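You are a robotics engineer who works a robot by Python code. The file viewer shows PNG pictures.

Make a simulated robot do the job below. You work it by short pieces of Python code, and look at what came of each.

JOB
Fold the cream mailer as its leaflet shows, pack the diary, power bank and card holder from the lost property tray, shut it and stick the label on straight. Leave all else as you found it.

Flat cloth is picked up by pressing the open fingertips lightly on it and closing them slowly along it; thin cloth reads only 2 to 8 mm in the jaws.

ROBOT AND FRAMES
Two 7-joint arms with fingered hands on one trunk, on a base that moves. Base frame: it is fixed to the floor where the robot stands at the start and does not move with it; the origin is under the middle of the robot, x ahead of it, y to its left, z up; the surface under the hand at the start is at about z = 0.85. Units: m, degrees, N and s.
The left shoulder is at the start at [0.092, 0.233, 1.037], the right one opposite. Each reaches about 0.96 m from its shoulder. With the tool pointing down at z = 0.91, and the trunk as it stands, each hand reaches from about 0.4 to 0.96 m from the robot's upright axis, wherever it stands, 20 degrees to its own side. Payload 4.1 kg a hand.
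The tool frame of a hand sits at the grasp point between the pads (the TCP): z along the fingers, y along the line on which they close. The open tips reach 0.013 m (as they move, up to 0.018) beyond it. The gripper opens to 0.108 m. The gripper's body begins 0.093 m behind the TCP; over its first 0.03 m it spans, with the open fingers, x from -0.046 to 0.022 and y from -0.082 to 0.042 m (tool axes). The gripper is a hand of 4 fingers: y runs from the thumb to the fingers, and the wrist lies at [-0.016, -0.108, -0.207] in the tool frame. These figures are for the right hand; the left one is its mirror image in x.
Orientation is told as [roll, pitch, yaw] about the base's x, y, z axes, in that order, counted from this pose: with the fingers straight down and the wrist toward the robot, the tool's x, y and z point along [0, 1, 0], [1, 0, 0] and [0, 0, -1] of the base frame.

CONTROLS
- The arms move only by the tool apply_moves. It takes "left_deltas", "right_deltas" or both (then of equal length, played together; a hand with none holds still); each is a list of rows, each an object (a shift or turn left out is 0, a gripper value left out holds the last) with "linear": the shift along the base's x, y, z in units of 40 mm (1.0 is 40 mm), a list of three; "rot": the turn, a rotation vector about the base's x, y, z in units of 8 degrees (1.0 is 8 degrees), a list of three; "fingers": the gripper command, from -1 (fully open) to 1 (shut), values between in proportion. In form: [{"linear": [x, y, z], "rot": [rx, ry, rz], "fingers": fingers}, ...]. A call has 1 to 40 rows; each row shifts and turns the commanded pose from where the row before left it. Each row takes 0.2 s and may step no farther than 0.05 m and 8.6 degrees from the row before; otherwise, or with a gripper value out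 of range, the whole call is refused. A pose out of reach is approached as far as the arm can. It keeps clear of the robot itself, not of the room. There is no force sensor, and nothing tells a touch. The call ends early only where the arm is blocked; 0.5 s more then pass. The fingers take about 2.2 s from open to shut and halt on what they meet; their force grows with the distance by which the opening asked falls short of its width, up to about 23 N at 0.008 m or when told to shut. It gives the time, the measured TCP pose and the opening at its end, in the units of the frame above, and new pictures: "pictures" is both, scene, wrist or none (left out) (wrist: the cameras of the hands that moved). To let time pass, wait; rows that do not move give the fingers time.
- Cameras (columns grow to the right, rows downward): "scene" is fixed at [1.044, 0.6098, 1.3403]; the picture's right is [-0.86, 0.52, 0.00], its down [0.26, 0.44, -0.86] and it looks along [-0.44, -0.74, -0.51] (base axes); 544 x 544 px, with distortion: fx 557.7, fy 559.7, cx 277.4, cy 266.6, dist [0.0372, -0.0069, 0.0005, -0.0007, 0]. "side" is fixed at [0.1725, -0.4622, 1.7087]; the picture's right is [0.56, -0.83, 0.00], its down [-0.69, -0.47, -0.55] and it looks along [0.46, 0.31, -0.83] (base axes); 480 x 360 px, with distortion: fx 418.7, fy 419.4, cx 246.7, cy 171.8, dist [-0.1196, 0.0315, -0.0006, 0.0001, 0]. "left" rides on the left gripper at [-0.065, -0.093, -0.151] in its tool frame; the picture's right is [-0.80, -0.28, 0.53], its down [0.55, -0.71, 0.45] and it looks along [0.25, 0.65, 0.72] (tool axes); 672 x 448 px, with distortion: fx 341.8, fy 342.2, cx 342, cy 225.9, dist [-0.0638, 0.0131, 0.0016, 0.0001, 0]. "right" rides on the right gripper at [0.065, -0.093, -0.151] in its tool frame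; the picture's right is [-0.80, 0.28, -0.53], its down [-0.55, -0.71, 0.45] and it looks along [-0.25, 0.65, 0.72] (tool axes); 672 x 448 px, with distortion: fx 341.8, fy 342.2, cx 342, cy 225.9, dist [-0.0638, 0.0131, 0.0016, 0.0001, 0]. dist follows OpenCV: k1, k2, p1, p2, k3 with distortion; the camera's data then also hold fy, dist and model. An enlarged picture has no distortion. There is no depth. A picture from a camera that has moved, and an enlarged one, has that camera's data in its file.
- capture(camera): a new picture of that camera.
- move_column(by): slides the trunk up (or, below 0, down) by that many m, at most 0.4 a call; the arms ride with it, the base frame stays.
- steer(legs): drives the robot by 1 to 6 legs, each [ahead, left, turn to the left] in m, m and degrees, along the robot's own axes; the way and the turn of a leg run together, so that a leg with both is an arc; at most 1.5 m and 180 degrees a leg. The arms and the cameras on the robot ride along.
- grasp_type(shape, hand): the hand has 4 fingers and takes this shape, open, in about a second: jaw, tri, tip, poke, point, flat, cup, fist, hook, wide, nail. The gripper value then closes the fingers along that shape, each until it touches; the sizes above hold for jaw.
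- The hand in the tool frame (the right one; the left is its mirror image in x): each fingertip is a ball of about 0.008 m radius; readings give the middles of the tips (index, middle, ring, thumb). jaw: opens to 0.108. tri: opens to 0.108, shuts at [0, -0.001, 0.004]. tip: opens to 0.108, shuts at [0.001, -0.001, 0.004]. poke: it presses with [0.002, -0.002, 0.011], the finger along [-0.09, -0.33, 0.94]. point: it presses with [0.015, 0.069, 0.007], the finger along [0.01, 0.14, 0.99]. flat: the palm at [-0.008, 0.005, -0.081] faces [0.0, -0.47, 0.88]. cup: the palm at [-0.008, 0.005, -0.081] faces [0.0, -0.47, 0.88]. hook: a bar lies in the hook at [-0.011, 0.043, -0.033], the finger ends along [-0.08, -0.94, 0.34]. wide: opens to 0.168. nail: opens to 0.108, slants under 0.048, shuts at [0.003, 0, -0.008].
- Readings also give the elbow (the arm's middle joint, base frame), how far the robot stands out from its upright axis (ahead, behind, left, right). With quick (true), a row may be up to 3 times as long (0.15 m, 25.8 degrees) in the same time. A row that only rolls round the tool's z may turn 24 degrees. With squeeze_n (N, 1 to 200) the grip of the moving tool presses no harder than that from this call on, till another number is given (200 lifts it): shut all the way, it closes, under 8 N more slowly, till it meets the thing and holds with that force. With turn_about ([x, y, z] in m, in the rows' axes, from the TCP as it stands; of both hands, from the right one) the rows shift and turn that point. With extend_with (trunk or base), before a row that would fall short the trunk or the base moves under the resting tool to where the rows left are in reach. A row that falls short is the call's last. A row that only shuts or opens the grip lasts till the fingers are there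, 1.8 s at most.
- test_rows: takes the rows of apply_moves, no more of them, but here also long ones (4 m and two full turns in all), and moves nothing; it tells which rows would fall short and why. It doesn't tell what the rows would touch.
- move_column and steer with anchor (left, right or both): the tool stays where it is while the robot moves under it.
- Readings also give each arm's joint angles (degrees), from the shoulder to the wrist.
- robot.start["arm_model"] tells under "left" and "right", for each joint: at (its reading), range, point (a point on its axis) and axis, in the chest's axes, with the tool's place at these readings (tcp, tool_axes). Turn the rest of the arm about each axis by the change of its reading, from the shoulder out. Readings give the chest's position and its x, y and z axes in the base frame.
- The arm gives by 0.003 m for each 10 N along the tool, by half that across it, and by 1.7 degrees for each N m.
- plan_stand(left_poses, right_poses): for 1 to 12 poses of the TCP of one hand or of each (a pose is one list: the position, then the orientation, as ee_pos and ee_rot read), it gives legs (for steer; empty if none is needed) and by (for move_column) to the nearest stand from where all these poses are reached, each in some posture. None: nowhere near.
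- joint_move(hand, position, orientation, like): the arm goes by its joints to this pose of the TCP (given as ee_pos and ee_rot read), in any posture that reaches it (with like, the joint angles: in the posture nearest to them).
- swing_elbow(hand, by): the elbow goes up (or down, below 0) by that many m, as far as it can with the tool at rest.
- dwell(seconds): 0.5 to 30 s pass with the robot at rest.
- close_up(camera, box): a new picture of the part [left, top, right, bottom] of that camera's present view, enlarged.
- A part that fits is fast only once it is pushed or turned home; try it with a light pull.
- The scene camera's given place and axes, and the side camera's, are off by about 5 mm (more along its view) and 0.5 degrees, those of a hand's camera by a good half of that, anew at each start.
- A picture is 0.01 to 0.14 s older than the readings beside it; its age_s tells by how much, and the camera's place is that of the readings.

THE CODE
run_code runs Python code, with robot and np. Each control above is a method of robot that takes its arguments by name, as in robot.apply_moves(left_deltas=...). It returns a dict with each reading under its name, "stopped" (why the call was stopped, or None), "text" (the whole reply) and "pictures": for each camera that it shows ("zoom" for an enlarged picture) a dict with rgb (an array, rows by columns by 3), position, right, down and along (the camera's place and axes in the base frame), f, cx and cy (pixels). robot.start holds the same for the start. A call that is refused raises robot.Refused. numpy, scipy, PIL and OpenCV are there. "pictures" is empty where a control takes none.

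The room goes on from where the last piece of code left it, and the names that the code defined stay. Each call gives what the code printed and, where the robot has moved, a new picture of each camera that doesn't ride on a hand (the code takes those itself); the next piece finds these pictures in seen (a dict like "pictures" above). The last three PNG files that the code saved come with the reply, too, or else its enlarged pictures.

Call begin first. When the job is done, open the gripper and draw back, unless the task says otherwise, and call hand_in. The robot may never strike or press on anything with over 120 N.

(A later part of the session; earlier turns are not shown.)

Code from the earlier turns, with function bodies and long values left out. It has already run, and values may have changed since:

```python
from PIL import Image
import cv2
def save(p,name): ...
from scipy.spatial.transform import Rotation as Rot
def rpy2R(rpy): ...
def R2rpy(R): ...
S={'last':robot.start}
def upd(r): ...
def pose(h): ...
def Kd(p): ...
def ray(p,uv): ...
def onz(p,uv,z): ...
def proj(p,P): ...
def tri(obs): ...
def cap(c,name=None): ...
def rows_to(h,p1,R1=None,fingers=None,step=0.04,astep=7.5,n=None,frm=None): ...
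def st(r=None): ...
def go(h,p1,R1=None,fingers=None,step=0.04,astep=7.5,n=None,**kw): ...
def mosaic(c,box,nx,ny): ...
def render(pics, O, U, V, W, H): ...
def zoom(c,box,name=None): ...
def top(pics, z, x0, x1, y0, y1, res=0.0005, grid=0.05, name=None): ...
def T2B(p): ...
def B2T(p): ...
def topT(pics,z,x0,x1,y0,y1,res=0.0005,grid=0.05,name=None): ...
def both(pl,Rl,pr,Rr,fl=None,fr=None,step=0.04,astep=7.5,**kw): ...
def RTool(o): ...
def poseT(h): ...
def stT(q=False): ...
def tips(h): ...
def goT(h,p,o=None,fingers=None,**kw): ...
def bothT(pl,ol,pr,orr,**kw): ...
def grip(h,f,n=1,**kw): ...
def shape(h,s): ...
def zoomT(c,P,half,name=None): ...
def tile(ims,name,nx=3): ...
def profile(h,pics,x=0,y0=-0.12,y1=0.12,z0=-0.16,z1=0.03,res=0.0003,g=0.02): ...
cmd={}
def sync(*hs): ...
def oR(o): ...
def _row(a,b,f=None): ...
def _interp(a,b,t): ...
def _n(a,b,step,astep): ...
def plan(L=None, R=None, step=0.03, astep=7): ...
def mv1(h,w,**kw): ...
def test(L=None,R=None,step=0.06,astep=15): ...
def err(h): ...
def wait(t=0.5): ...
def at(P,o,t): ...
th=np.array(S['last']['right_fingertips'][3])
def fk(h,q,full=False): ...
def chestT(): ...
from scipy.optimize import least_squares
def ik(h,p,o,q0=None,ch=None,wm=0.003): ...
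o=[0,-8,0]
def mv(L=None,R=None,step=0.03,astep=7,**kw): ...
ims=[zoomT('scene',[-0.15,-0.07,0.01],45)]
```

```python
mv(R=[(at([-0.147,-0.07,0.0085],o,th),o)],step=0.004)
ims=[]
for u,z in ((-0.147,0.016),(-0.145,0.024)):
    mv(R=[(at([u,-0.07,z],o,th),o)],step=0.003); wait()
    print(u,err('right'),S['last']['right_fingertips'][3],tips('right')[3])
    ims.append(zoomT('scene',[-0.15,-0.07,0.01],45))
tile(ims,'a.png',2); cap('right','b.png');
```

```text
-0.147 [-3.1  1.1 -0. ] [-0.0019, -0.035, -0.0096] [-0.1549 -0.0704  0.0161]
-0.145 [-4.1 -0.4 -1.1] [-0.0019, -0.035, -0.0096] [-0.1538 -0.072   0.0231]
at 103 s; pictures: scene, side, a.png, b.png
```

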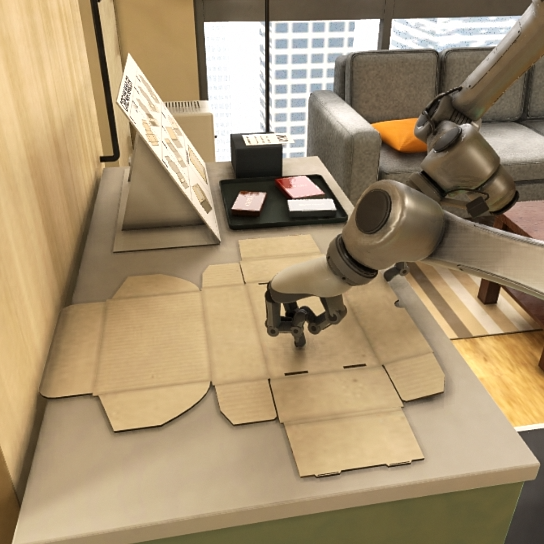

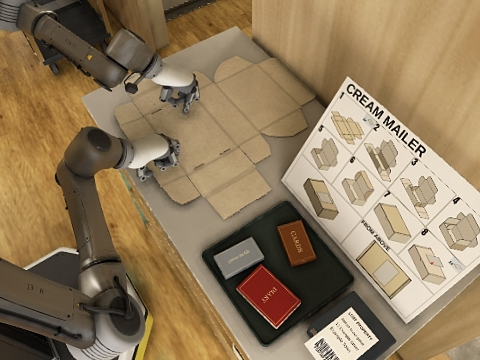

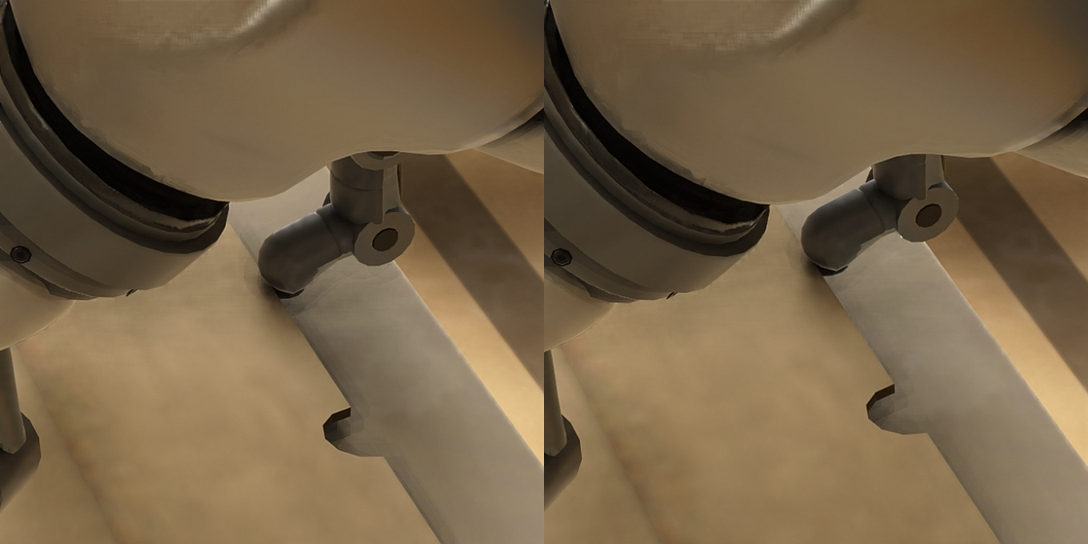

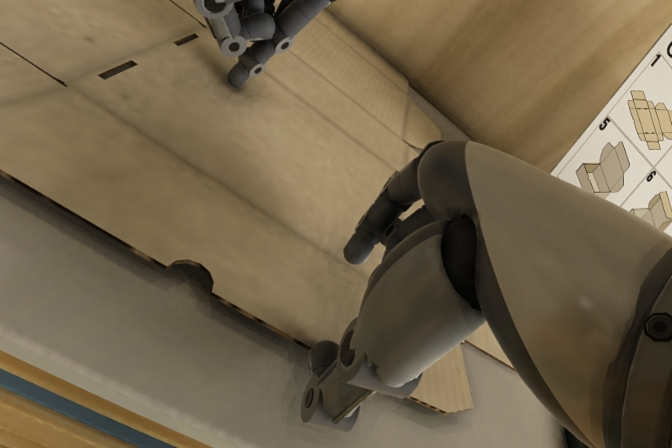

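```python
def arcp(t,r): 
    t=np.radians(t); return [-0.076-r*np.cos(t)-0.007,-0.07,0.0015+r*np.sin(t)+0.009]
mv(R=[(at(arcp(t,r),o,th),o) for t,r in((18,0.064),(24,0.065),(30,0.065),(36,0.066),(42,0.066))],step=0.004); wait()
print(err('right'),tips('right')[3])
ims=[zoomT('scene',[-0.11,0.1,0.02],70)]
p=np.array(arcp(42,0.066))
mv(R=[(at(p+[-0.02,0,0.0],o,th),o)],step=0.004); wait(1)
ims.append(zoomT('scene',[-0.11,0.1,0.02],70))
tile(ims,'a.png',2); cap('right','b.png');
```

```text
[-3.5 -1.2  4. ] [-0.1382 -0.0725  0.0596]
at 109 s; pictures: scene, side, a.png, b.png
```

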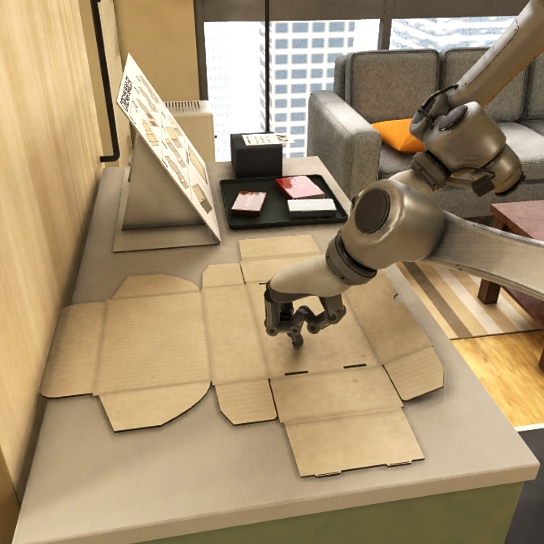

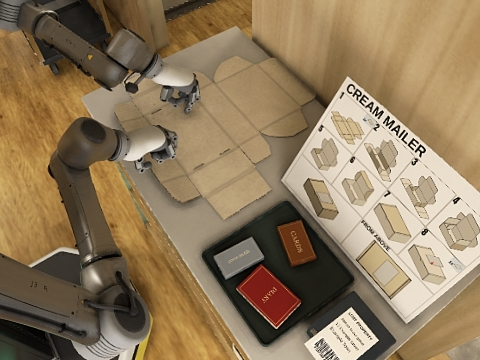

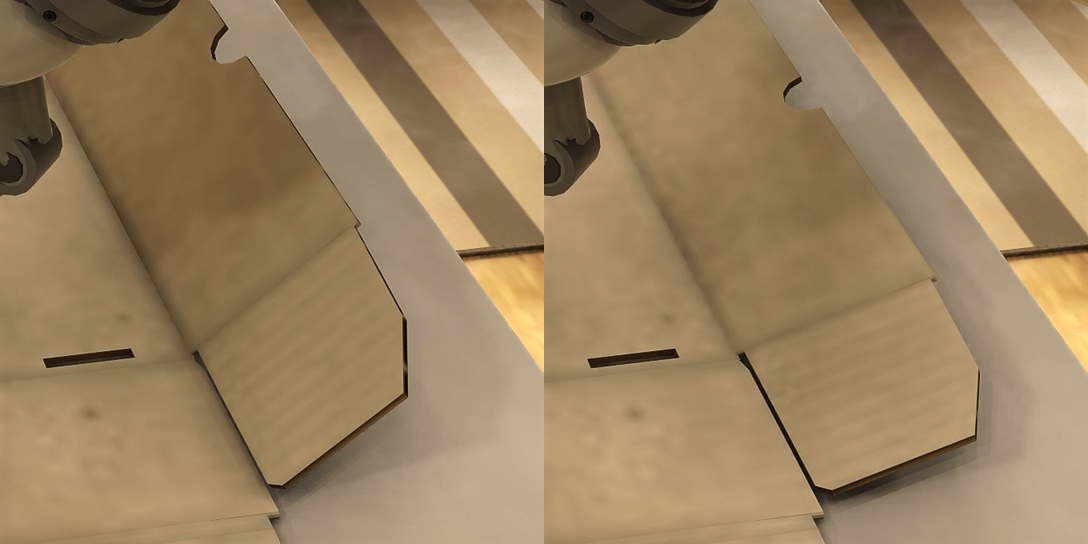

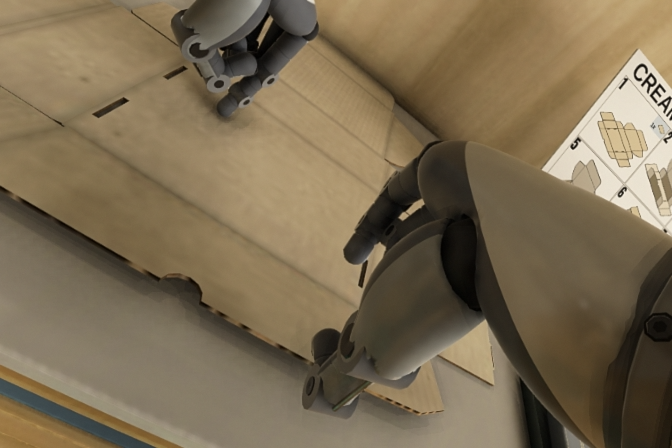

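```python
def Hm(R=np.eye(3),t=(0,0,0)):
    M=np.eye(4);M[:3,:3]=R;M[:3,3]=t;return M
def rx(a):return Rot.from_euler('x',a,degrees=True).as_matrix()
def ry(a):return Rot.from_euler('y',a,degrees=True).as_matrix()
def rz(a):return Rot.from_euler('z',a,degrees=True).as_matrix()
def child(P,org,dirdeg,ang): # child frame: x away from hinge, z inner normal
    return P@Hm(rz(dirdeg),org)@Hm(ry(-ang))
B=dict(u=0.0,v=-0.0005,yaw=0,z=0.003,F=18,Bk=0,lid=0,tuck=0,dl=0,dr=0,efl=0,efr=0,ebl=0,ebr=0,L1=0,L2=0,L3=0,R1=0,R2=0,R3=0)
def frames(b=None):
    b=b or B;f={}
    f['base']=Hm(rz(b['yaw']),(b['u'],b['v'],b['z']))
    f['F']=child(f['base'],(-0.076,0,0),180,b['F']);f['Bk']=child(f['base'],(0.076,0,0),0,b['Bk'])
    f['efl']=child(f['F'],(0,-0.1145,0),-90,b['efl']);f['efr']=child(f['F'],(0,0.1145,0),90,b['efr'])
    f['ebl']=child(f['Bk'],(0,0.1145,0),90,b['ebl']);f['ebr']=child(f['Bk'],(0,-0.1145,0),-90,b['ebr'])
    f['lid']=child(f['Bk'],(0.073,0,0),0,b['lid']);f['tuck']=child(f['lid'],(0.146,0,0),0,b['tuck'])
    f['dl']=child(f['lid'],(0,0.107,0),90,b['dl']);f['dr']=child(f['lid'],(0,-0.107,0),-90,b['dr'])
    for s,sg in(('L',1),('R',-1)):
        f[s+'1']=child(f['base'],(0,sg*0.118,0),90*sg,b[s+'1']);f[s+'2']=child(f[s+'1'],(0.0735,0,0),0,b[s+'2']);f[s+'3']=child(f[s+'2'],(0.0075,0,0),0,b[s+'3'])
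    return f
def rect(l,w): return [(0,-w),(l,-w),(l,w),(0,w)]
ear=[(0,0.003),(0.068,0.003),(0.071,0.006),(0.071,0.054),(0.045,0.067),(0,0.070)]
dust=[(0,0.002),(0.018,0.006),(0.04,0.025),(0.064,0.063),(0.064,0.117),(0,0.140)]
mir=lambda p:[(a,-b) for a,b in p]
POLY={'base':[(-0.076,-0.118),(0.076,-0.118),(0.076,0.118),(-0.076,0.118)],'F':rect(0.072,0.1145),'Bk':rect(0.073,0.1145),'lid':rect(0.146,0.107),
'tuck':[(0,-0.102),(0.052,-0.102),(0.066,-0.088),(0.066,0.088),(0.052,0.102),(0,0.102)],'efl':ear,'efr':mir(ear),'ebl':mir(ear),'ebr':ear,'dl':mir(dust),'dr':dust,
'L1':rect(0.0735,0.076),'R1':rect(0.0735,0.076),'L2':rect(0.0075,0.072),'R2':rect(0.0075,0.072),'L3':[(0,-0.072),(0.07,-0.069),(0.07,0.069),(0,0.072)],'R3':[(0,-0.072),(0.07,-0.069),(0.07,0.069),(0,0.072)]}
def pt(name,x,y,z=0,b=None): return (frames(b)[name]@np.array([x,y,z,1]))[:3]
def overlay(p,b=None,names=None,scale=1):
    im=np.ascontiguousarray(cv2.resize(p['rgb'],None,fx=scale,fy=scale,interpolation=cv2.INTER_CUBIC));f=frames(b)
    for k,poly in POLY.items():
        if names and k not in names: continue
        P=np.array([(f[k]@np.array([x,y,0,1]))[:3] for x,y in poly]);P=np.vstack([P,P[:1]])
        Q=np.vstack([np.linspace(P[i],P[i+1],6) for i in range(len(P)-1)]);QB=T2B(Q)
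        c=(QB-p['position'])@np.array([p['right'],p['down'],p['along']]).T
        ok=(c[:,2]>0.02)&(np.hypot(c[:,0],c[:,1])<1.5*c[:,2])
        uv=(proj(p,QB)+0.5)*scale-0.5
        for i in range(len(uv)-1):
            if ok[i] and ok[i+1]: cv2.line(im,tuple(int(x) for x in uv[i]*16),tuple(int(x) for x in uv[i+1]*16),(0,255,255),1,cv2.LINE_AA,4)
    return im
def fit(obs,keys,b=None):
    # obs: (pic, uv, panel, x, y)
    b=dict(b or B);sc_=np.array([0.001 if k in'uvz' else 1 for k in keys])
    def f(x):
        bb=dict(b);bb.update(zip(keys,x*sc_));return np.concatenate([proj(p,T2B(pt(n,a,c,0,bb)))[0]-uv for p,uv,n,a,c in obs])
    s=least_squares(f,np.array([b[k] for k in keys])/sc_);print({k:round(float(v),4) for k,v in zip(keys,s.x*sc_)},'res',s.fun.round(1));return dict(zip(keys,s.x*sc_))
def look(name='a.png',ov=True,P=None,half=150,hs=85):
    P=[B['u']+0.03,B['v'],0.05] if P is None else P
    S['z1']=zoomT('scene',P,half);S['z2']=zoomT('side',P,hs)
    a=overlay(S['z1'],scale=1.5) if ov else cv2.resize(S['z1']['rgb'],None,fx=1.5,fy=1.5,interpolation=cv2.INTER_CUBIC)
    c=overlay(S['z2'],scale=2) if ov else cv2.resize(S['z2']['rgb'],None,fx=2,fy=2,interpolation=cv2.INTER_CUBIC)
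    Image.fromarray(np.hstack([a,np.vstack([c,np.zeros((a.shape[0]-c.shape[0],c.shape[1],3),np.uint8)])])).save(name)
look(half=200,hs=100)
```

```text
at 109 s; pictures: a.png
```

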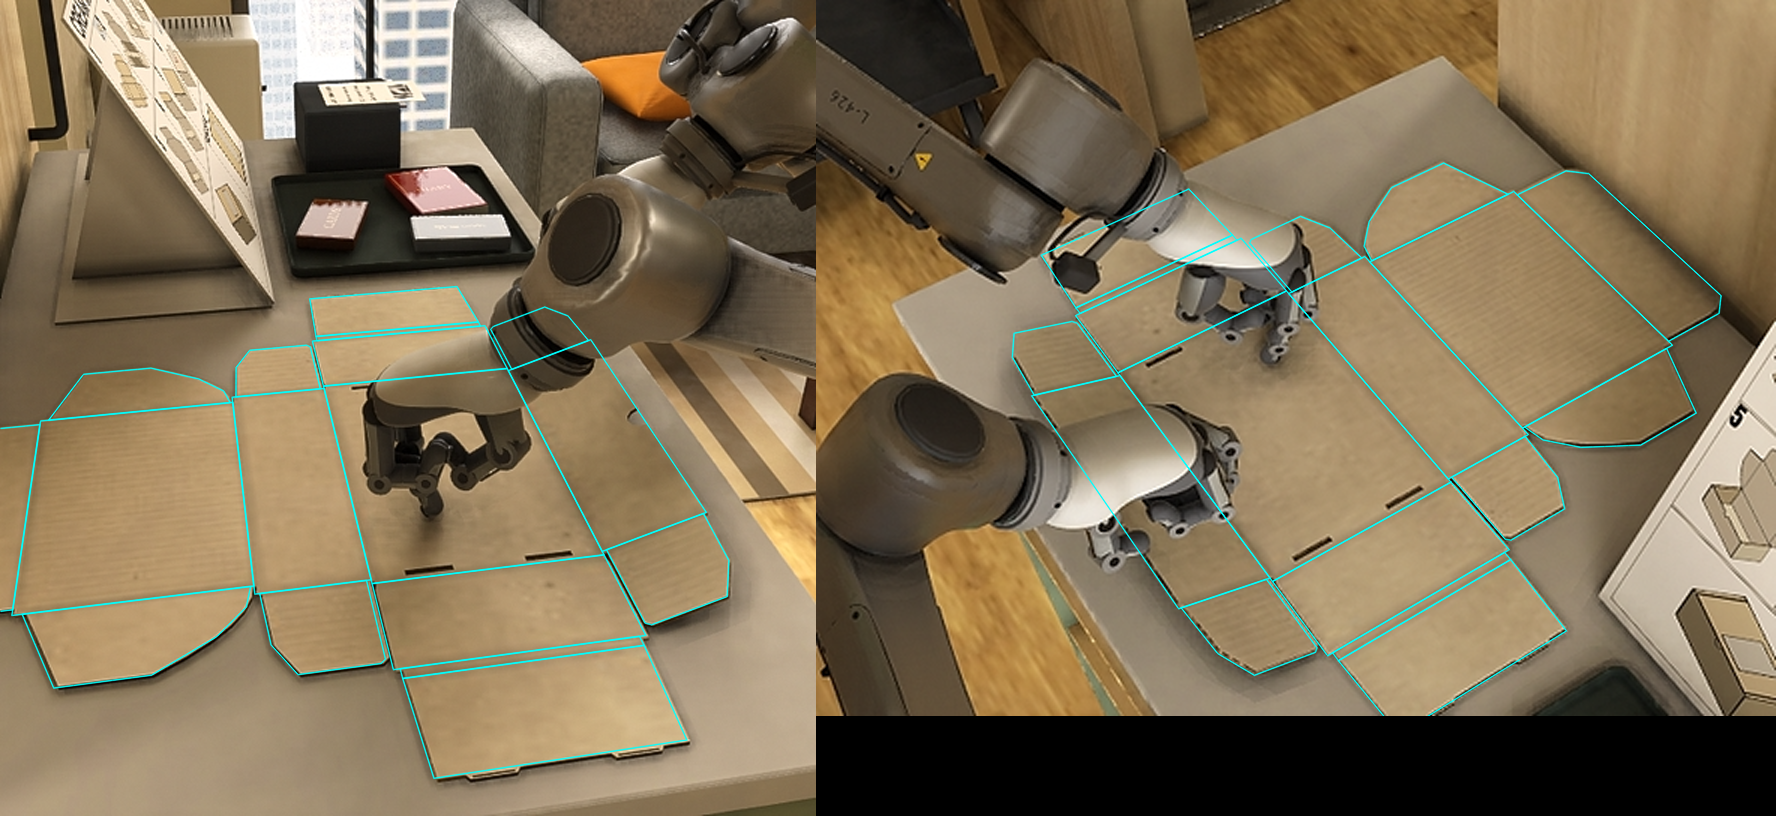

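```python
def arcF(t,r,v=-0.05,off=0.0108):
    t=np.radians(t); return [-0.076-r*np.cos(t)-off*np.sin(t),v,0.003+r*np.sin(t)-off*np.cos(t)]
w=[(at([-0.17,-0.05,0.04],o,th),o),(at([-0.165,-0.05,0.0125],o,th),o),(at([-0.14,-0.05,0.0125],o,th),o)]
w+=[(at(arcF(t,0.061),o,th),o) for t in range(25,106,8)]
mv(R=w,step=0.008); wait()
print(err('right'),tips('right')[3])
B['F']=105
z1=zoomT('scene',[-0.06,0.1,0.03],70); a=overlay(z1)
p=np.array(arcF(105,0.061))
mv(R=[(at(p+[-0.045,0,0.0],o,th),o)],step=0.006); wait(1)
B['F']=81
z2=zoomT('scene',[-0.06,0.1,0.03],70)
tile([a,overlay(z2)],'a.png',2);
```

```text
[-0.3  1.  -0.1] [-0.0708 -0.05    0.0644]
at 119 s; pictures: scene, side, a.png
```

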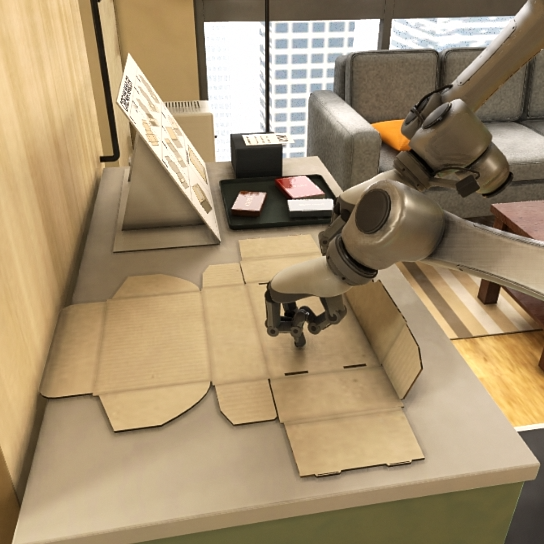

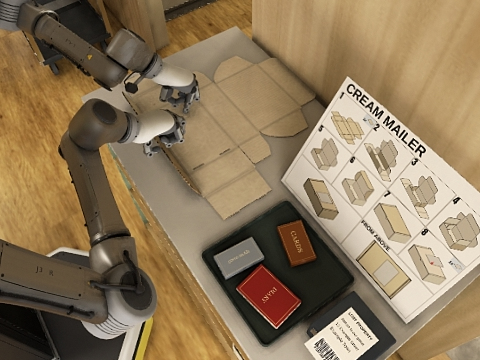

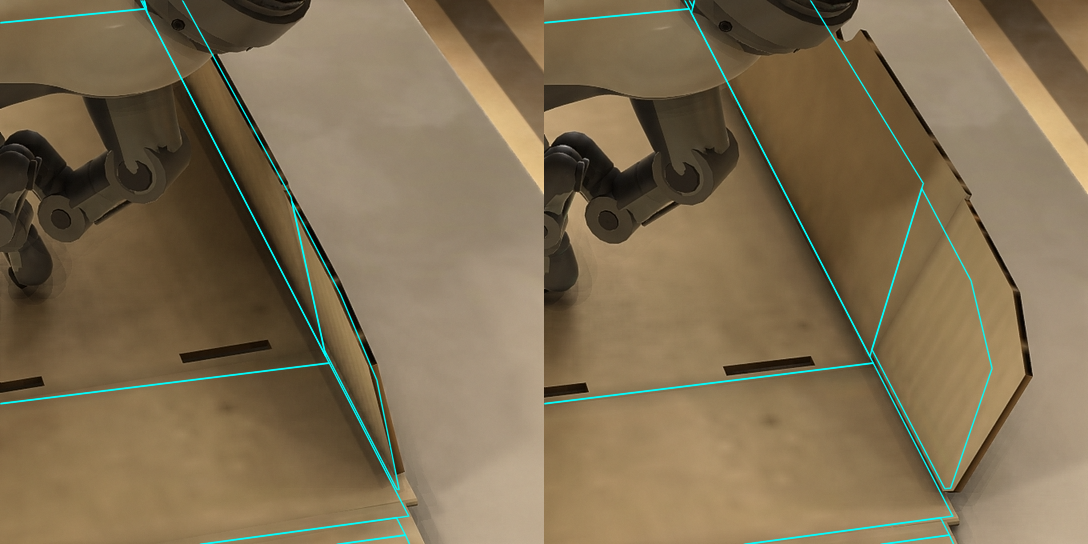

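```python
print(fit([(z2,(422,199),'F',0.072,-0.1145),(z2,(482,376),'efl',0.071,0.054),(z2,(469,292),'efl',0.045,0.067)],['F','efl']))
print(fit([(z1,(286,188),'F',0.072,-0.1145),(z1,(372,368),'efl',0.071,0.054),(z1,(398,474),'efl',0.068,0.003)],['F','z']))
print(err('left'),tips('left'))
```

```text
{'F': 67.5407, 'efl': 0.3206} res [ 2.5 -9.9  1.1 -4.3  1.4 -6.3]
{'F': np.float64(67.54073320712041), 'efl': np.float64(0.32062143961419287)}
{'F': 106.9556, 'z': 0.0083} res [-1.2 -2.3  0.6  0.1  0.   2.3]
{'F': np.float64(106.95563169720245), 'z': np.float64(0.00834631433550579)}
[-0.2  0.4  2. ] [[0.0184 0.0579 0.0121]
 [0.0215 0.0713 0.0655]
 [0.0261 0.0888 0.075 ]
 [0.0146 0.0569 0.0591]]
at 119 s; pictures: none, as the robot has not moved
```

```python
mv(L=[([0.02,0.06,0.03],None)],step=0.01)
test(L=[([0.015,0.06,0.03],[0,0,-85])])
mv(L=[([0.015,0.06,0.03],[0,0,-85])]); mv(L=[([0.015,0.06,0.012],None)],step=0.006); wait(); print(err('left'),tips('left')[0]); stT(1)
ts=np.linspace(66,128,9)
mv(R=[(at(arcF(t,r),o,th),o) for t,r in zip(ts,np.linspace(0.065,0.058,9))],step=0.008); wait(1)
print(err('right'),tips('right')[3],err('left'))
B['F']=128
z1=zoomT('side',[-0.06,-0.1,0.03],45); a=overlay(z1)
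mv(R=[(at(arcF(t,0.06),o,th),o) for t in (115,100,85,70)],step=0.008); wait(1)
B['F']=85
z2=zoomT('side',[-0.06,-0.1,0.03],45); z3=zoomT('scene',[-0.06,0.1,0.03],70)
tile([a,overlay(z2),overlay(z3)],'a.png',3);
```

```text
4 rows: every row is in reach
left fingertips at the last pose, as now bent (base frame): [[0.694, 0.104, 0.876], [0.708, 0.106, 0.93], [0.725, 0.106, 0.94], [0.692, 0.11, 0.924]]
[0.5 0.  3.2] [0.0132 0.0598 0.012 ]
left [0.0155 0.06   0.0152] [ -0.2  -0.3 -85.1] w 0.0001 poke ('q', [65.9, 40.1, -86.4, 87.7, 98.7, -34.6, -36.7], 'el', array([-0.19,  0.39,  0.38]))
right [-0.0825 -0.05    0.0589] [ 0.  -8.1 -0.2] w 0.0434 nail ('q', [28.4, 26.5, -65.2, 117.8, -7.2, -90.7, 75.3], 'el', array([-0.35, -0.37,  0.17]))
[-1.8 -1.   0.4] [-0.0505 -0.052   0.0557] [0.4 0.5 3.4]
at 132 s; pictures: scene, side, a.png
```

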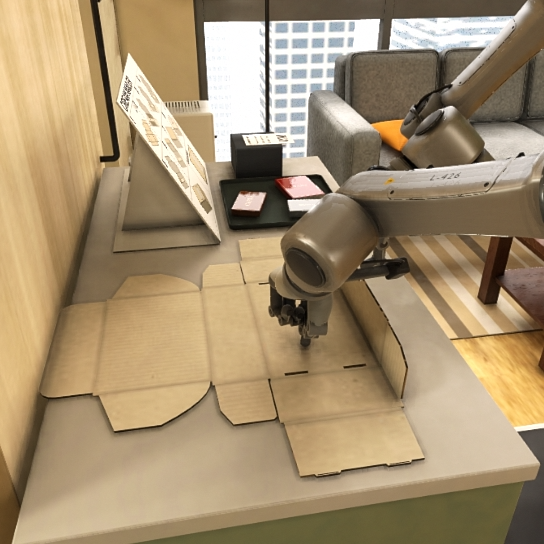

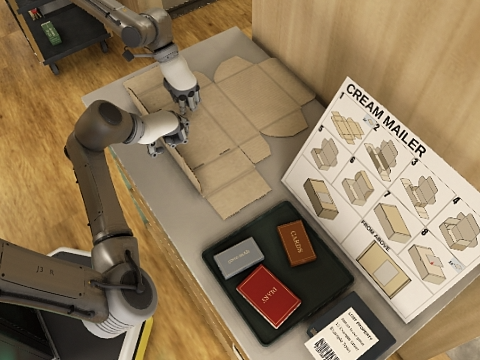

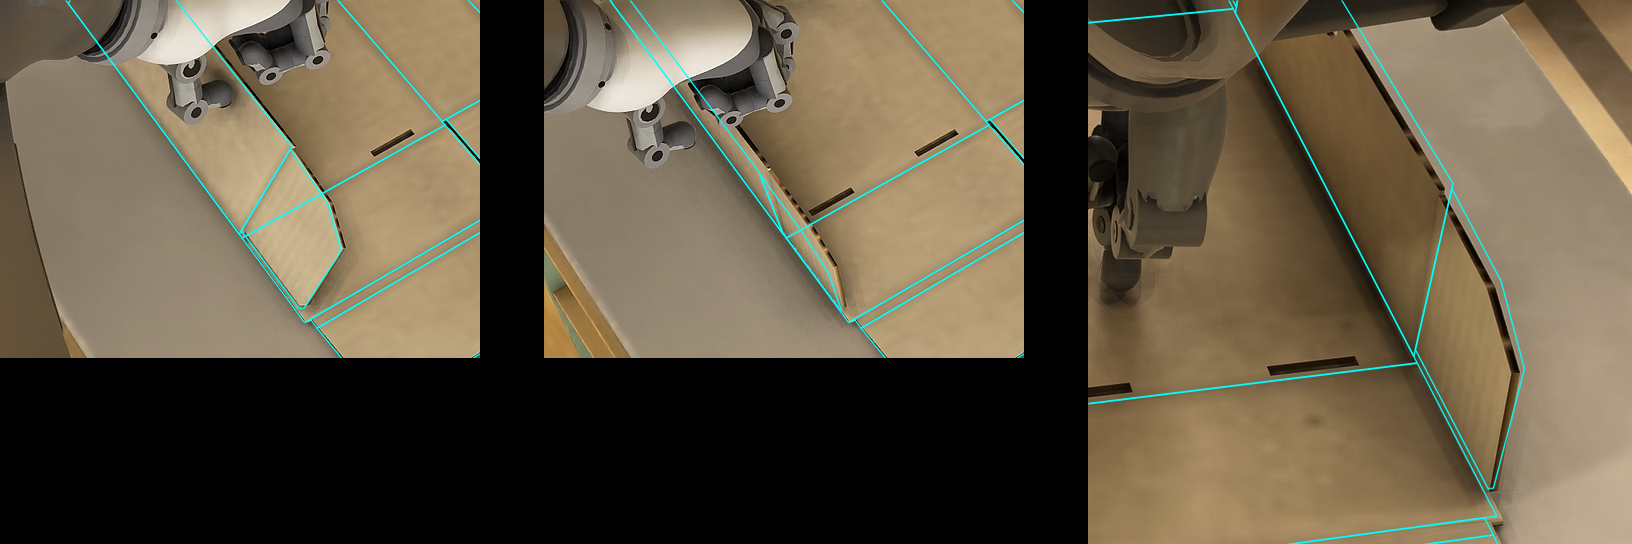

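```python
B['F']=88
# sphere model of the LEFT hand (mm, tool frame); right = mirror in x
FX={'i':-10,'m':9,'r':27}
CURL={'m':[(36,-84),(36,-35),(4,-35),(-4,-51)],'r':[(32,-85),(31,-39),(0,-42),(-8,-59)]}
HS={
'jaw_o':{'i':[(32,-84),(44,-39),(52,-13),(60,4)],'m':[(36,-84),(71,-47),(71,-14),(62,4)],'r':[(32,-85),(61,-50),(66,-19),(61,0)],'t':[(-26,-96),(-47,-58),(-57,-23),(-61,2)],'tx':[-5,0,4,7]},
'jaw_c':{'i':[(32,-84),(30,-38),(19,-12),(8,4)],'m':[(36,-84),(43,-36),(27,-9),(8,4)],'r':[(32,-85),(38,-40),(24,-12),(8,0)],'t':[(-26,-96),(-31,-56),(-17,-20),(-9,3)],'tx':[-5,-4,-2,-1]},
'nail':{'i':[(32,-84),(53,-46),(43,-20),(29,-9)],**CURL,'t':[(-26,-96),(-41,-56),(-51,-22),(-31,-9)],'tx':[-5,-3,0,0],'ix':[-10,-6,-2,0]},
'tip_o':{'i':[(32,-84),(48,-42),(56,-15),(61,4)],**CURL,'t':[(-26,-96),(-47,-58),(-55,-22),(-61,2)],'tx':[-5,0,4,7],'ix':[-10,-6,-2,0]},
'tip_c':{'i':[(32,-84),(30,-38),(19,-12),(7,4)],**CURL,'t':[(-26,-96),(-31,-56),(-17,-20),(-8,3)],'tx':[-5,-4,-2,-1],'ix':[-10,-6,-3,-1]},
'poke':{'i':[(32,-84),(28,-38),(14,-12),(3,4)],'m':[(36,-84),(40,-33),(10,-30),(-4,-48)],'r':[(32,-85),(36,-39),(7,-32),(-8,-53)],'t':[(-26,-96),(-44,-58),(-16,-31),(0,-42)],'tx':[-5,-6,-7,-7],'ix':[-10,-6,-3,-2]},
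'point':{'i':[(32,-84),(58,-45),(67,-19),(68,0)],**CURL,'t':[(-26,-96),(-15,-55),(16,-34),(36,-28)],'tx':[-5,-8,-10,-11],'ix':[-10,-12,-14,-15]}}
def hand_sph(h,shp,op=None):
    if shp in('jaw','tip'):
        a=HS[shp+'_o'];c=HS[shp+'_c'];t=(0.108 if op is None else op)/0.108
        d={k:np.array(c[k],float)*(1-t)+np.array(a[k],float)*t for k in a}
    else: d=HS[shp]
    out=[];lab=[]
    for k in 'imrt':
        xs=d['tx'] if k=='t' else d.get('ix',[-9]*4) if k=='i' else [FX[k]]*4
        P=np.column_stack([xs,np.array(d[k],float)]);rad=[15,12,10,8] if k=='t' else [11,10,9,8]
        for j in range(3):
            for t in np.linspace(0,1,4,endpoint=False):
                out.append([*(P[j]*(1-t)+P[j+1]*t),rad[j]*(1-t)+rad[j+1]*t]);lab.append(k+str(j))
        out.append([*P[3],8]);lab.append(k+'T')
    for x in(-7,12,32):
        for y,z,r in((22,-95,16),(5,-105,17),(-12,-115,18),(-30,-124,19),(-48,-132,19)):
            out.append([x,y,z,r]);lab.append('palm')
    out+= [[16,-70,-153,38],[16,-88,-180,42],[16,-108,-207,58],[-65,-98,-160,22],[-40,-92,-168,10]];lab+=['flange','flange','wrist','cam','cam']
    A=np.array(out,float)/1000
    if h=='right':A[:,0]*=-1
    return A,np.array(lab)
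def place_sph(h,shp,p,o,op=None):
    A,lab=hand_sph(h,shp,op);return A[:,:3]@oR(o).T+np.array(p),A[:,3],lab
def poly_dist(Q,poly):
    P=np.array(poly,float);a=P;b=np.roll(P,-1,0);d=b-a
    t=np.clip(((Q[:,None,:2]-a)*d).sum(2)/(d*d).sum(1),0,1);dd=np.linalg.norm(Q[:,None,:2]-a-t[...,None]*d,axis=2).min(1)
    cr=d[:,0]*(Q[:,None,1]-a[:,1])-d[:,1]*(Q[:,None,0]-a[:,0]);ins=(cr>=0).all(1)|(cr<=0).all(1);dd[ins]=0
    return np.hypot(dd,Q[:,2]+0.0005)-0.0014
def box_dist(C,lo,hi):
    return np.linalg.norm(np.maximum(np.maximum(np.array(lo)-C,C-np.array(hi)),0),axis=1)
LEAF=Hm(np.column_stack([[0.33,0,0.944],[0,1,0],[-0.944,0,0.33]]),(0.103,-0.47,0))
def clear(h,shp,p,o,b=None,op=None,other=None,thr=0.008):
    C,r,lab=place_sph(h,shp,p,o,op);res={}
    def add(n,d):
        d=d-r
        for l in set(lab[d<thr]): res[n+':'+l]=round(float(d[lab==l].min()*1000))
    for k,M in frames(b).items(): add(k,poly_dist((C-M[:3,3])@M[:3,:3],POLY[k]))
    add('table',box_dist(C,(-0.2,-0.705,-0.8),(0.347,0.29,0)));add('wall',box_dist(C,(0.365,-0.8,-0.8),(0.9,0.22,1.2)))
    add('leaf',poly_dist((C-LEAF[:3,3])@LEAF[:3,:3],rect(0.34,0.215)))
    if other is not None:
        C2,r2,l2=other;add('hand',(np.linalg.norm(C[:,None]-C2,axis=2)-r2).min(1)-0.01)
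    return dict(sorted(res.items(),key=lambda x:x[1]))
def cur_sph(h,shp=None):
    return place_sph(h,shp or S['last'][h+'_shape'],*cmd[h],S['last'][h+'_width'])
def wall_pose(theta,r,v,alpha,b,op=0.08,th_h=None,off=0.0105):
    bb=dict(b);bb['Bk']=theta;M=frames(bb)['Bk'];bb['Bk']=theta if th_h is None else th_h;Mh=frames(bb)['Bk']
    a=np.radians(alpha);R=Mh[:3,:3]@np.column_stack([[-np.cos(a),np.sin(a),0],[0,0,-1],[-np.sin(a),-np.cos(a),0]])
    tip=np.array([0.027,0.008+op/2,0]);P=(M@np.array([r,v,-off,1]))[:3]
    return P-R@tip,R
b=dict(B,u=-0.05,v=0.15)
for chp in([-0.615,0.15,0.47],[-0.615,0.15,0.32],[-0.615,0.25,0.37]):
  ch=(np.array(chp),np.eye(3));q=[50,40,-70,100,30,-50,50];print(chp)
  for theta,r,v,al,thh in((90,0.06,0.10,15,90),(128,0.06,0.1,15,90),(90,0.06,0.10,15,90),(60,0.07,0.10,10,60),(30,0.09,0.1,0,30),(15,0.13,0.13,0,15),(0,0.14,0.15,0,0)):
    p,R=wall_pose(theta,r,v,al,b,th_h=thh);q,e,m=ik('left',p,R,q,ch)
    print(theta,p.round(3),q.round(),round(e,3),int(m),clear('left','jaw',p,R,dict(b,Bk=theta),0.08,thr=0.004) if chp[2]==0.47 else '')
```

```text
[-0.615, 0.15, 0.47]
90 [-0.011  0.243  0.089] [ 24.  47. -55. 102.  61.  -0.  67.] 0.0 41 {'dl:i0': -11, 'dl:i1': -9, 'lid:i2': -5, 'lid:i1': -5, 'dl:i2': -4, 'lid:iT': -1, 'Bk:rT': 0, 'ebl:r0': 0, 'Bk:mT': 1, 'lid:mT': 1, 'Bk:r2': 2, 'lid:m2': 3, 'Bk:m2': 4}
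128 [-0.051  0.243  0.083] [ 16.  46. -50. 107.  54.  -3.  68.] 0.0 36 {'Bk:rT': 0, 'Bk:r2': 2, 'dl:t0': 3}
90 [-0.011  0.243  0.089] [ 24.  47. -55. 102.  61.  -0.  67.] 0.0 41 {'dl:i0': -11, 'dl:i1': -9, 'lid:i2': -5, 'lid:i1': -5, 'dl:i2': -4, 'lid:iT': -1, 'Bk:rT': 0, 'ebl:r0': 0, 'Bk:mT': 1, 'lid:mT': 1, 'Bk:r2': 2, 'lid:m2': 3, 'Bk:m2': 4}
60 [0.042 0.245 0.105] [ 26.  37. -33.  95.  80. -39.  70.] 0.0 49 {'dl:i0': -11, 'dl:i1': -9, 'lid:i2': -5, 'dl:i2': -5, 'lid:i1': -3, 'lid:iT': -1, 'Bk:rT': 0, 'lid:rT': 0, 'lid:mT': 1, 'Bk:r2': 2, 'lid:r2': 2, 'lid:m2': 3, 'dl:rT': 3, 'dl:r2': 3, 'dl:m0': 4}
30 [0.109 0.25  0.094] [ 36.  29. -27.  74.  88. -56.  87.] 0.0 52 {'dl:i0': -11, 'dl:i1': -9, 'dl:i2': -5, 'lid:i2': -4, 'lid:iT': -1, 'lid:rT': 0, 'lid:mT': 1, 'lid:i1': 2, 'lid:r2': 2, 'dl:rT': 2, 'dl:r2': 2, 'lid:m2': 3, 'dl:m0': 3}
15 [0.168 0.28  0.08 ] [ 57.  20. -19.  27.  91. -73.  73.] 0.0 25 {'dl:i1': -9, 'dl:i2': -5, 'dl:i0': -3, 'dl:iT': -1, 'dl:rT': 0, 'dl:mT': 1, 'dl:r2': 2, 'dl:m2': 3}
0 [0.193 0.3   0.04 ] [ 59.  20. -24.  21.  90. -72.  83.] 0.041 18 {'dl:i1': -6, 'dl:i2': -5, 'table:iT': -2, 'table:mT': -2, 'dl:iT': -1, 'dl:rT': 0, 'dl:mT': 1, 'dl:r2': 2, 'table:i2': 2, 'table:m2': 2, 'table:rT': 2, 'dl:m2': 3}
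[-0.615, 0.15, 0.32]
90 [-0.011  0.243  0.089] [ 21.  46. -34. 119.  54. -25.  79.] 0.0 24 
128 [-0.051  0.243  0.083] [ 19.  52. -41. 123.  37. -18.  95.] 0.0 20 
90 [-0.011  0.243  0.089] [ 20.  44. -31. 119.  55. -27.  76.] 0.0 24 
60 [0.042 0.245 0.105] [ 31.  41. -26. 109.  74. -50.  91.] 0.0 34 
30 [0.109 0.25  0.094] [ 43.  41. -31.  91.  90. -57. 107.] 0.0 52 
15 [0.168 0.28  0.08 ] [ 55.  36. -32.  63. 101. -71. 101.] 0.0 44 
0 [0.193 0.3   0.04 ] [ 69.  24. -20.  21.  91. -87.  89.] 0.007 19 
[-0.615, 0.25, 0.37]
90 [-0.011  0.243  0.089] [ 20.  28. -37. 112.  38. -29.  79.] 0.0 31 
128 [-0.051  0.243  0.083] [ 16.  31. -40. 117.  31. -28.  85.] 0.0 26 
90 [-0.011  0.243  0.089] [ 20.  28. -37. 112.  38. -29.  79.] 0.0 31 
60 [0.042 0.245 0.105] [ 31.  27. -31. 105.  58. -49.  94.] 0.0 39 
30 [0.109 0.25  0.094] [ 42.  28. -33.  87.  76. -54. 111.] 0.0 50 
15 [0.168 0.28  0.08 ] [ 55.  26. -35.  61.  94. -64. 103.] 0.0 49 
0 [0.193 0.3   0.04 ] [ 67.  15. -24.  21.  91. -77.  91.] 0.01 19
at 132 s; pictures: none, as the robot has not moved
```

```python
pr=cmd['right'][0]
mv(L=[([0.015,0.06,0.03],None),([0.015,0.08,0.16],None)],R=[(pr+[0,0,0.02],None),([-0.08,-0.12,0.16],None)],step=0.02)
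mv(L=[([0.0,0.10,0.24],None)],R=[([-0.03,-0.22,0.24],[0,0,50])])
upd(robot.move_column(by=-0.06)); r=upd(robot.steer(legs=[[0.015,0.13,0]])); wait(); sync(); stT(1); print(chestT()[0], r['stands out'])
shape('left','point');shape('right','point')
tl=np.array(S['last']['left_fingertips'][0]);tr=np.array(S['last']['right_fingertips'][0]);print(tl,tr)
ol=[0,0,-70];orr=[0,0,70]
print(clear('left','point',at([0.02,0.06,0.012],ol,tl),ol),clear('right','point',at([0.02,-0.06,0.012],orr,tr),orr))
test(L=[(at([0.02,0.06,0.12],ol,tl),ol),(at([0.02,0.06,0.012],ol,tl),ol),(at([-0.04,0.21,0.012],ol,tl),ol)],R=[(at([0.02,-0.06,0.12],orr,tr),orr),(at([0.02,-0.06,0.012],orr,tr),orr),(at([-0.04,0.09,0.012],orr,tr),orr)])
look(half=200,hs=100)
```

```text
left [0.0146 0.2257 0.1796] [ -0.2  -0.1 -85.1] w 0.0001 poke ('q', [81.2, 58.6, -79.2, 107.4, 108.7, -46.8, -27.5], 'el', array([-0.2 ,  0.59,  0.46]))
right [-0.0174 -0.0938  0.1799] [ 0.1  0.4 49.7] w 0.0436 nail ('q', [43.0, 64.8, -38.6, 124.8, 72.2, -65.3, 12.5], 'el', array([-0.32, -0.42,  0.32]))
[-0.598   0.1269  0.4104] [0.676, 0.289, 0.539, 0.627]
[-0.0145  0.0676 -0.0004] [ 0.0152  0.069  -0.0008]
{'base:iT': 0, 'base:i2': 4, 'table:iT': 4} {'base:iT': -1, 'table:iT': 3, 'base:i2': 4, 'table:i2': 8}
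7 rows: every row is in reach
left fingertips at the last pose, as now bent (base frame): [[0.698, 0.265, 0.862], [0.725, 0.34, 0.922], [0.741, 0.342, 0.93], [0.702, 0.299, 0.891]]
right fingertips at the last pose, as now bent (base frame): [[0.657, 0.153, 0.862], [0.626, 0.078, 0.919], [0.636, 0.065, 0.924], [0.638, 0.125, 0.89]]
at 143 s; pictures: scene, side, a.png
```

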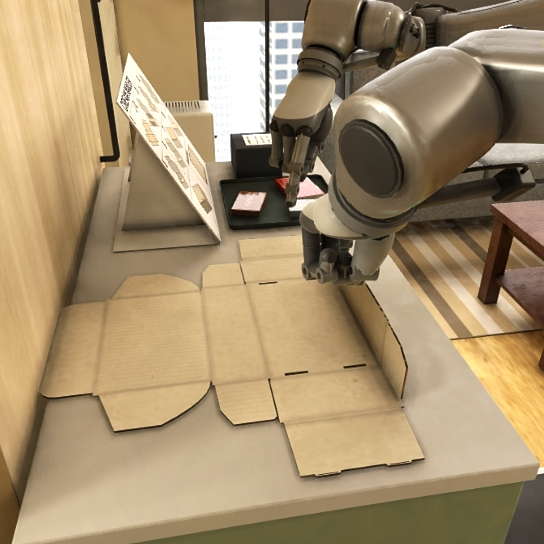

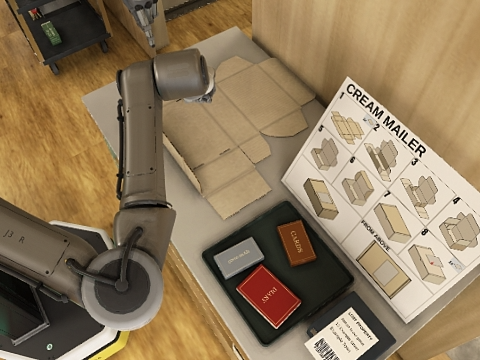

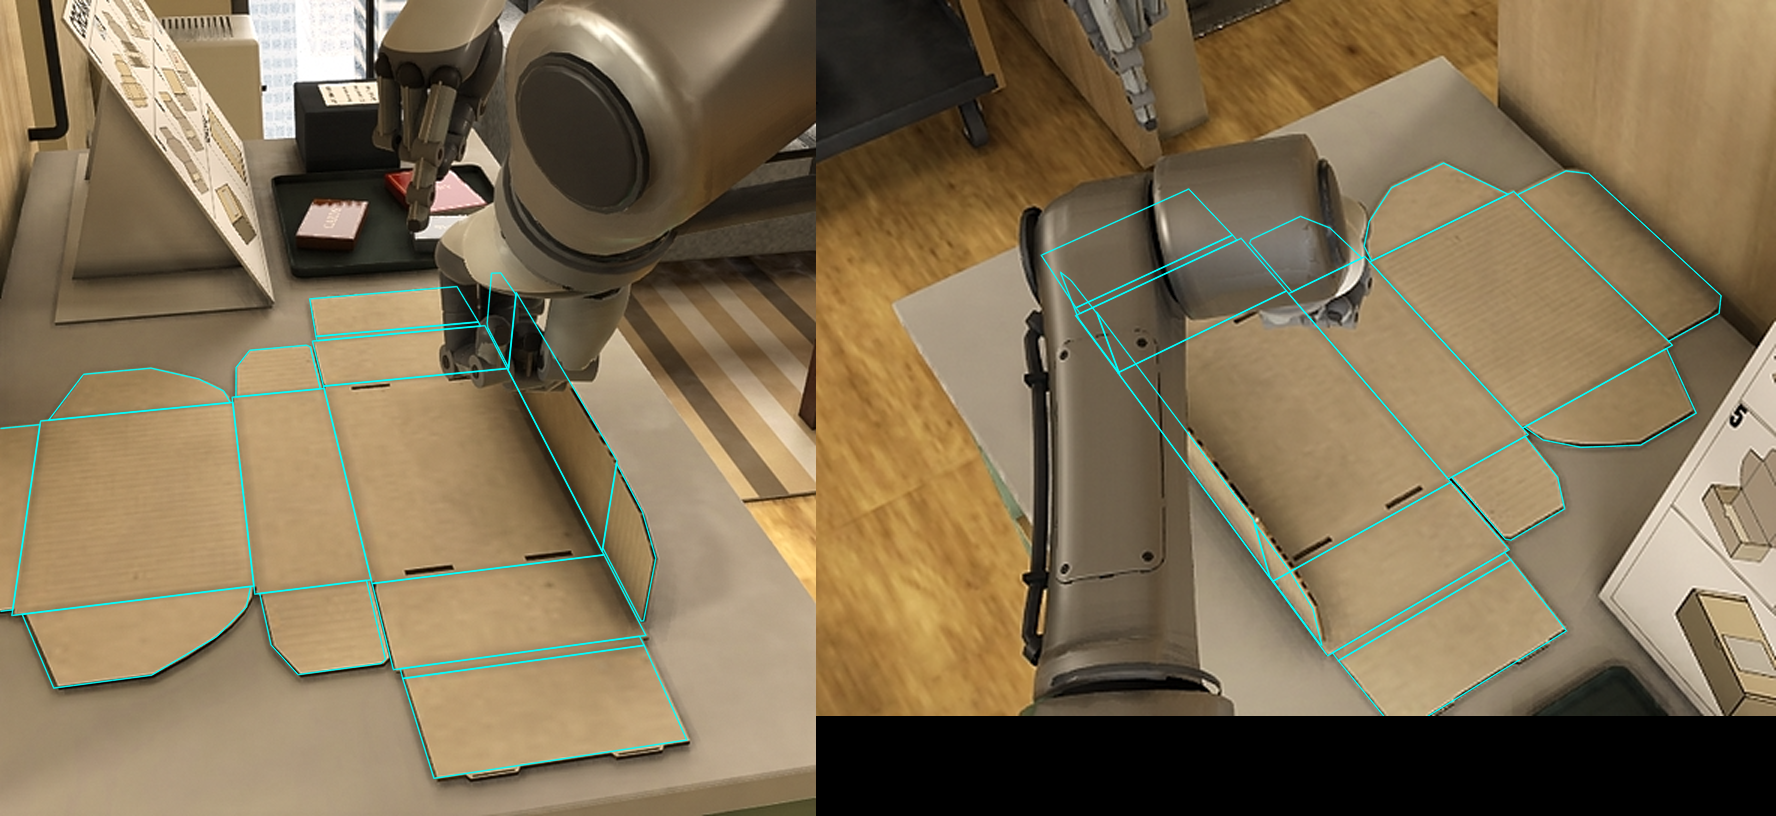

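```python
def LR(pl,pr): return dict(L=[(at(pl,ol,tl),ol)],R=[(at(pr,orr,tr),orr)])
mv(**LR([0.02,0.06,0.12],[0.02,-0.06,0.12])); mv(**LR([0.02,0.06,0.025],[0.02,-0.06,0.025]))
mv(**LR([0.02,0.06,0.0095],[0.02,-0.06,0.0095]),step=0.004); wait(); print(err('left'),err('right'),tips('left')[0],tips('right')[0])
mv(**LR([0.0,0.11,0.0095],[0.0,-0.01,0.0095]),step=0.006); wait(); print(err('left'),err('right'),tips('left')[0],tips('right')[0])
B['u']=-0.02;B['v']=0.05
look(half=200,hs=100)
```

```text
[ 0.  -1.  -1.2] [ 1.3 -0.   1.2] [0.0198 0.0589 0.0086] [ 0.0207 -0.0611  0.0104]
[ 0.1  0.  -1.3] [-0.5  0.6  1.2] [-0.0015  0.1103  0.0082] [-0.001  -0.0104  0.0105]
at 151 s; pictures: scene, side, a.png
```

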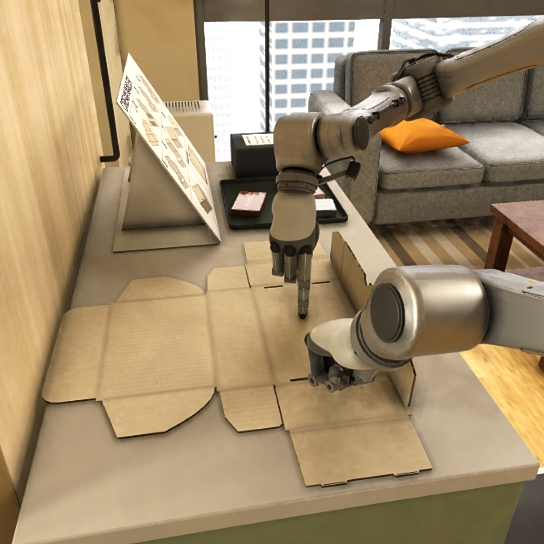

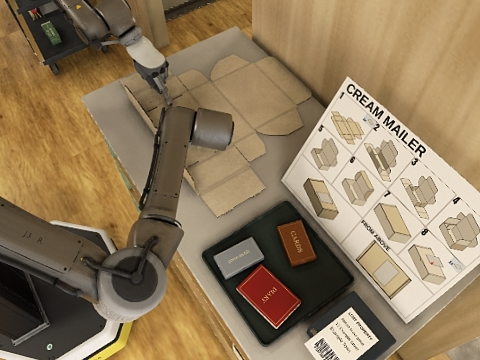

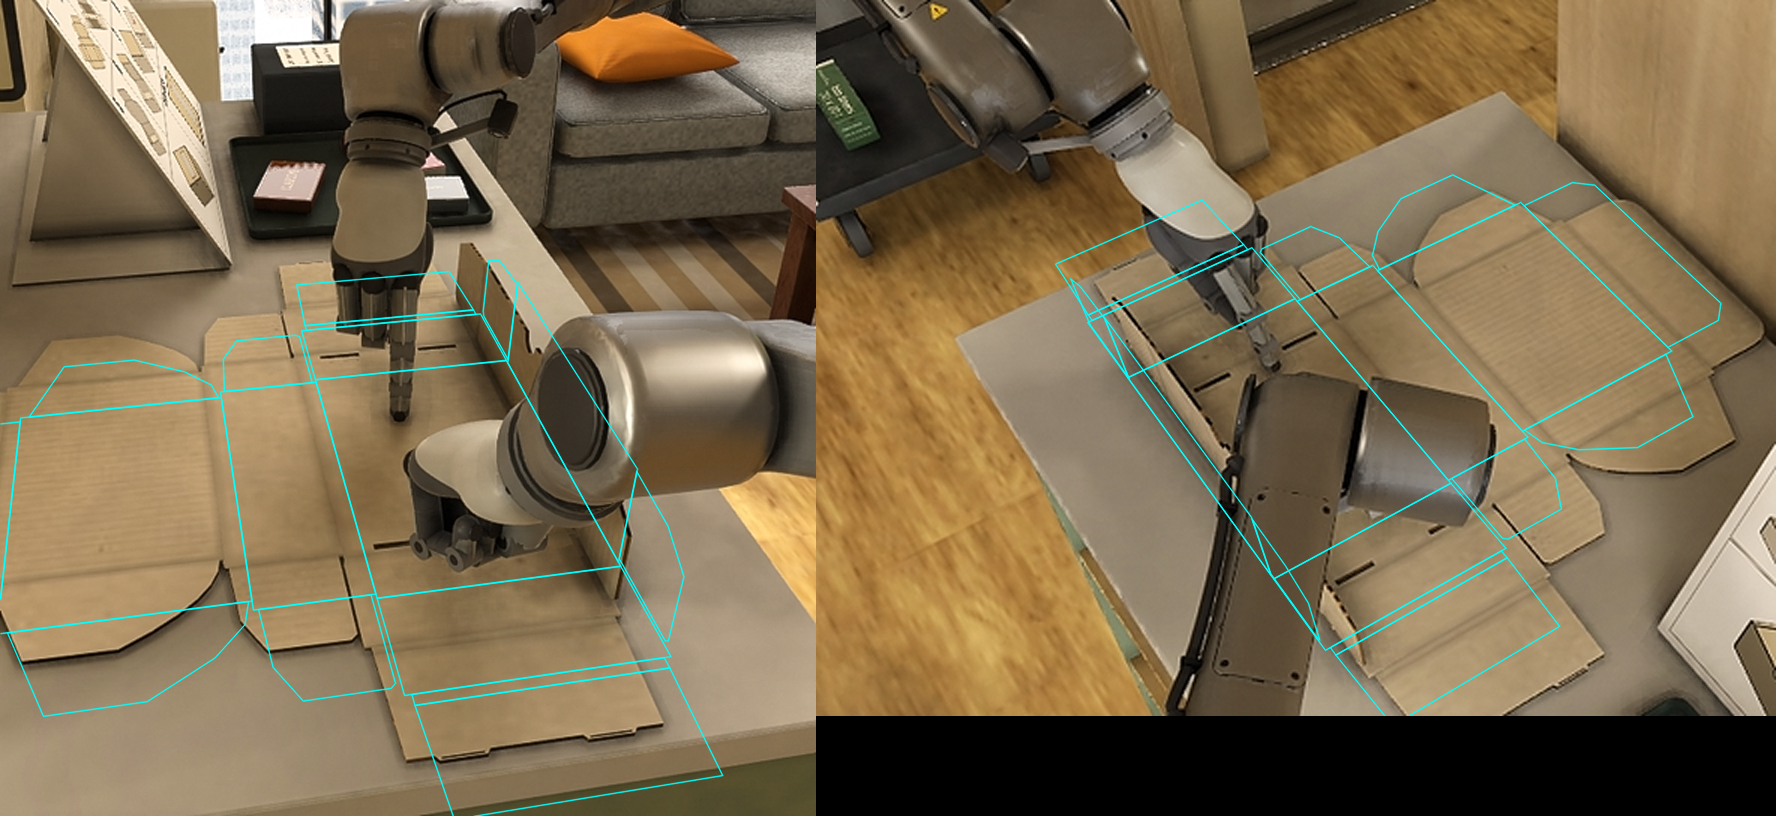

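```python
mv(**LR([0.0,0.11,0.02],[0.0,-0.01,0.02]),step=0.006)
mv(**LR([0.015,0.07,0.02],[0.015,-0.05,0.02]))
for z in (0.012,0.010,0.008,0.006,0.005):
    mv(**LR([0.015,0.07,z],[0.015,-0.05,z]),step=0.004); wait(); print(z,err('left'),err('right'),tips('left')[0],tips('right')[0],S['last']['left_fingertips'][0],S['last']['right_fingertips'][0])
tile([zoomT('scene',[0.015,-0.05,0.01],45),zoomT('side',[0.015,0.07,0.01],30)],'a.png')
```

```text
0.012 [ 0.5  0.5 -1. ] [ 0.8 -0.3 -1.7] [0.0147 0.07   0.0107] [ 0.0151 -0.0513  0.01  ] [-0.0151, 0.0679, -0.0001] [0.0155, 0.0678, -0.0006]
0.01 [ 0.7  0.8 -1.4] [ 0.9 -0.5  0.4] [0.015  0.0703 0.0086] [ 0.0152 -0.0516  0.0102] [-0.0151, 0.0679, -0.0001] [0.0155, 0.0678, -0.0006]
0.008 [-0.3 -0.1  1. ] [ 1.3 -0.2  1.6] [0.0145 0.0708 0.0093] [ 0.0156 -0.0512  0.0098] [-0.0142, 0.0667, -0.0003] [0.0155, 0.0678, -0.0006]
0.006 [ 0.2 -0.1  1.7] [1.4 0.6 2.4] [0.0144 0.0695 0.0081] [ 0.0159 -0.0516  0.0083] [-0.0151, 0.0677, -0.0001] [0.015, 0.0667, 0.0001]
0.005 [ 0.5 -0.5  2.8] [1.1 0.2 3.3] [0.0145 0.0702 0.0086] [ 0.0163 -0.0517  0.0081] [-0.015, 0.0667, -0.0002] [0.0144, 0.0673, 0.0002]
at 158 s; pictures: scene, side, a.png
```

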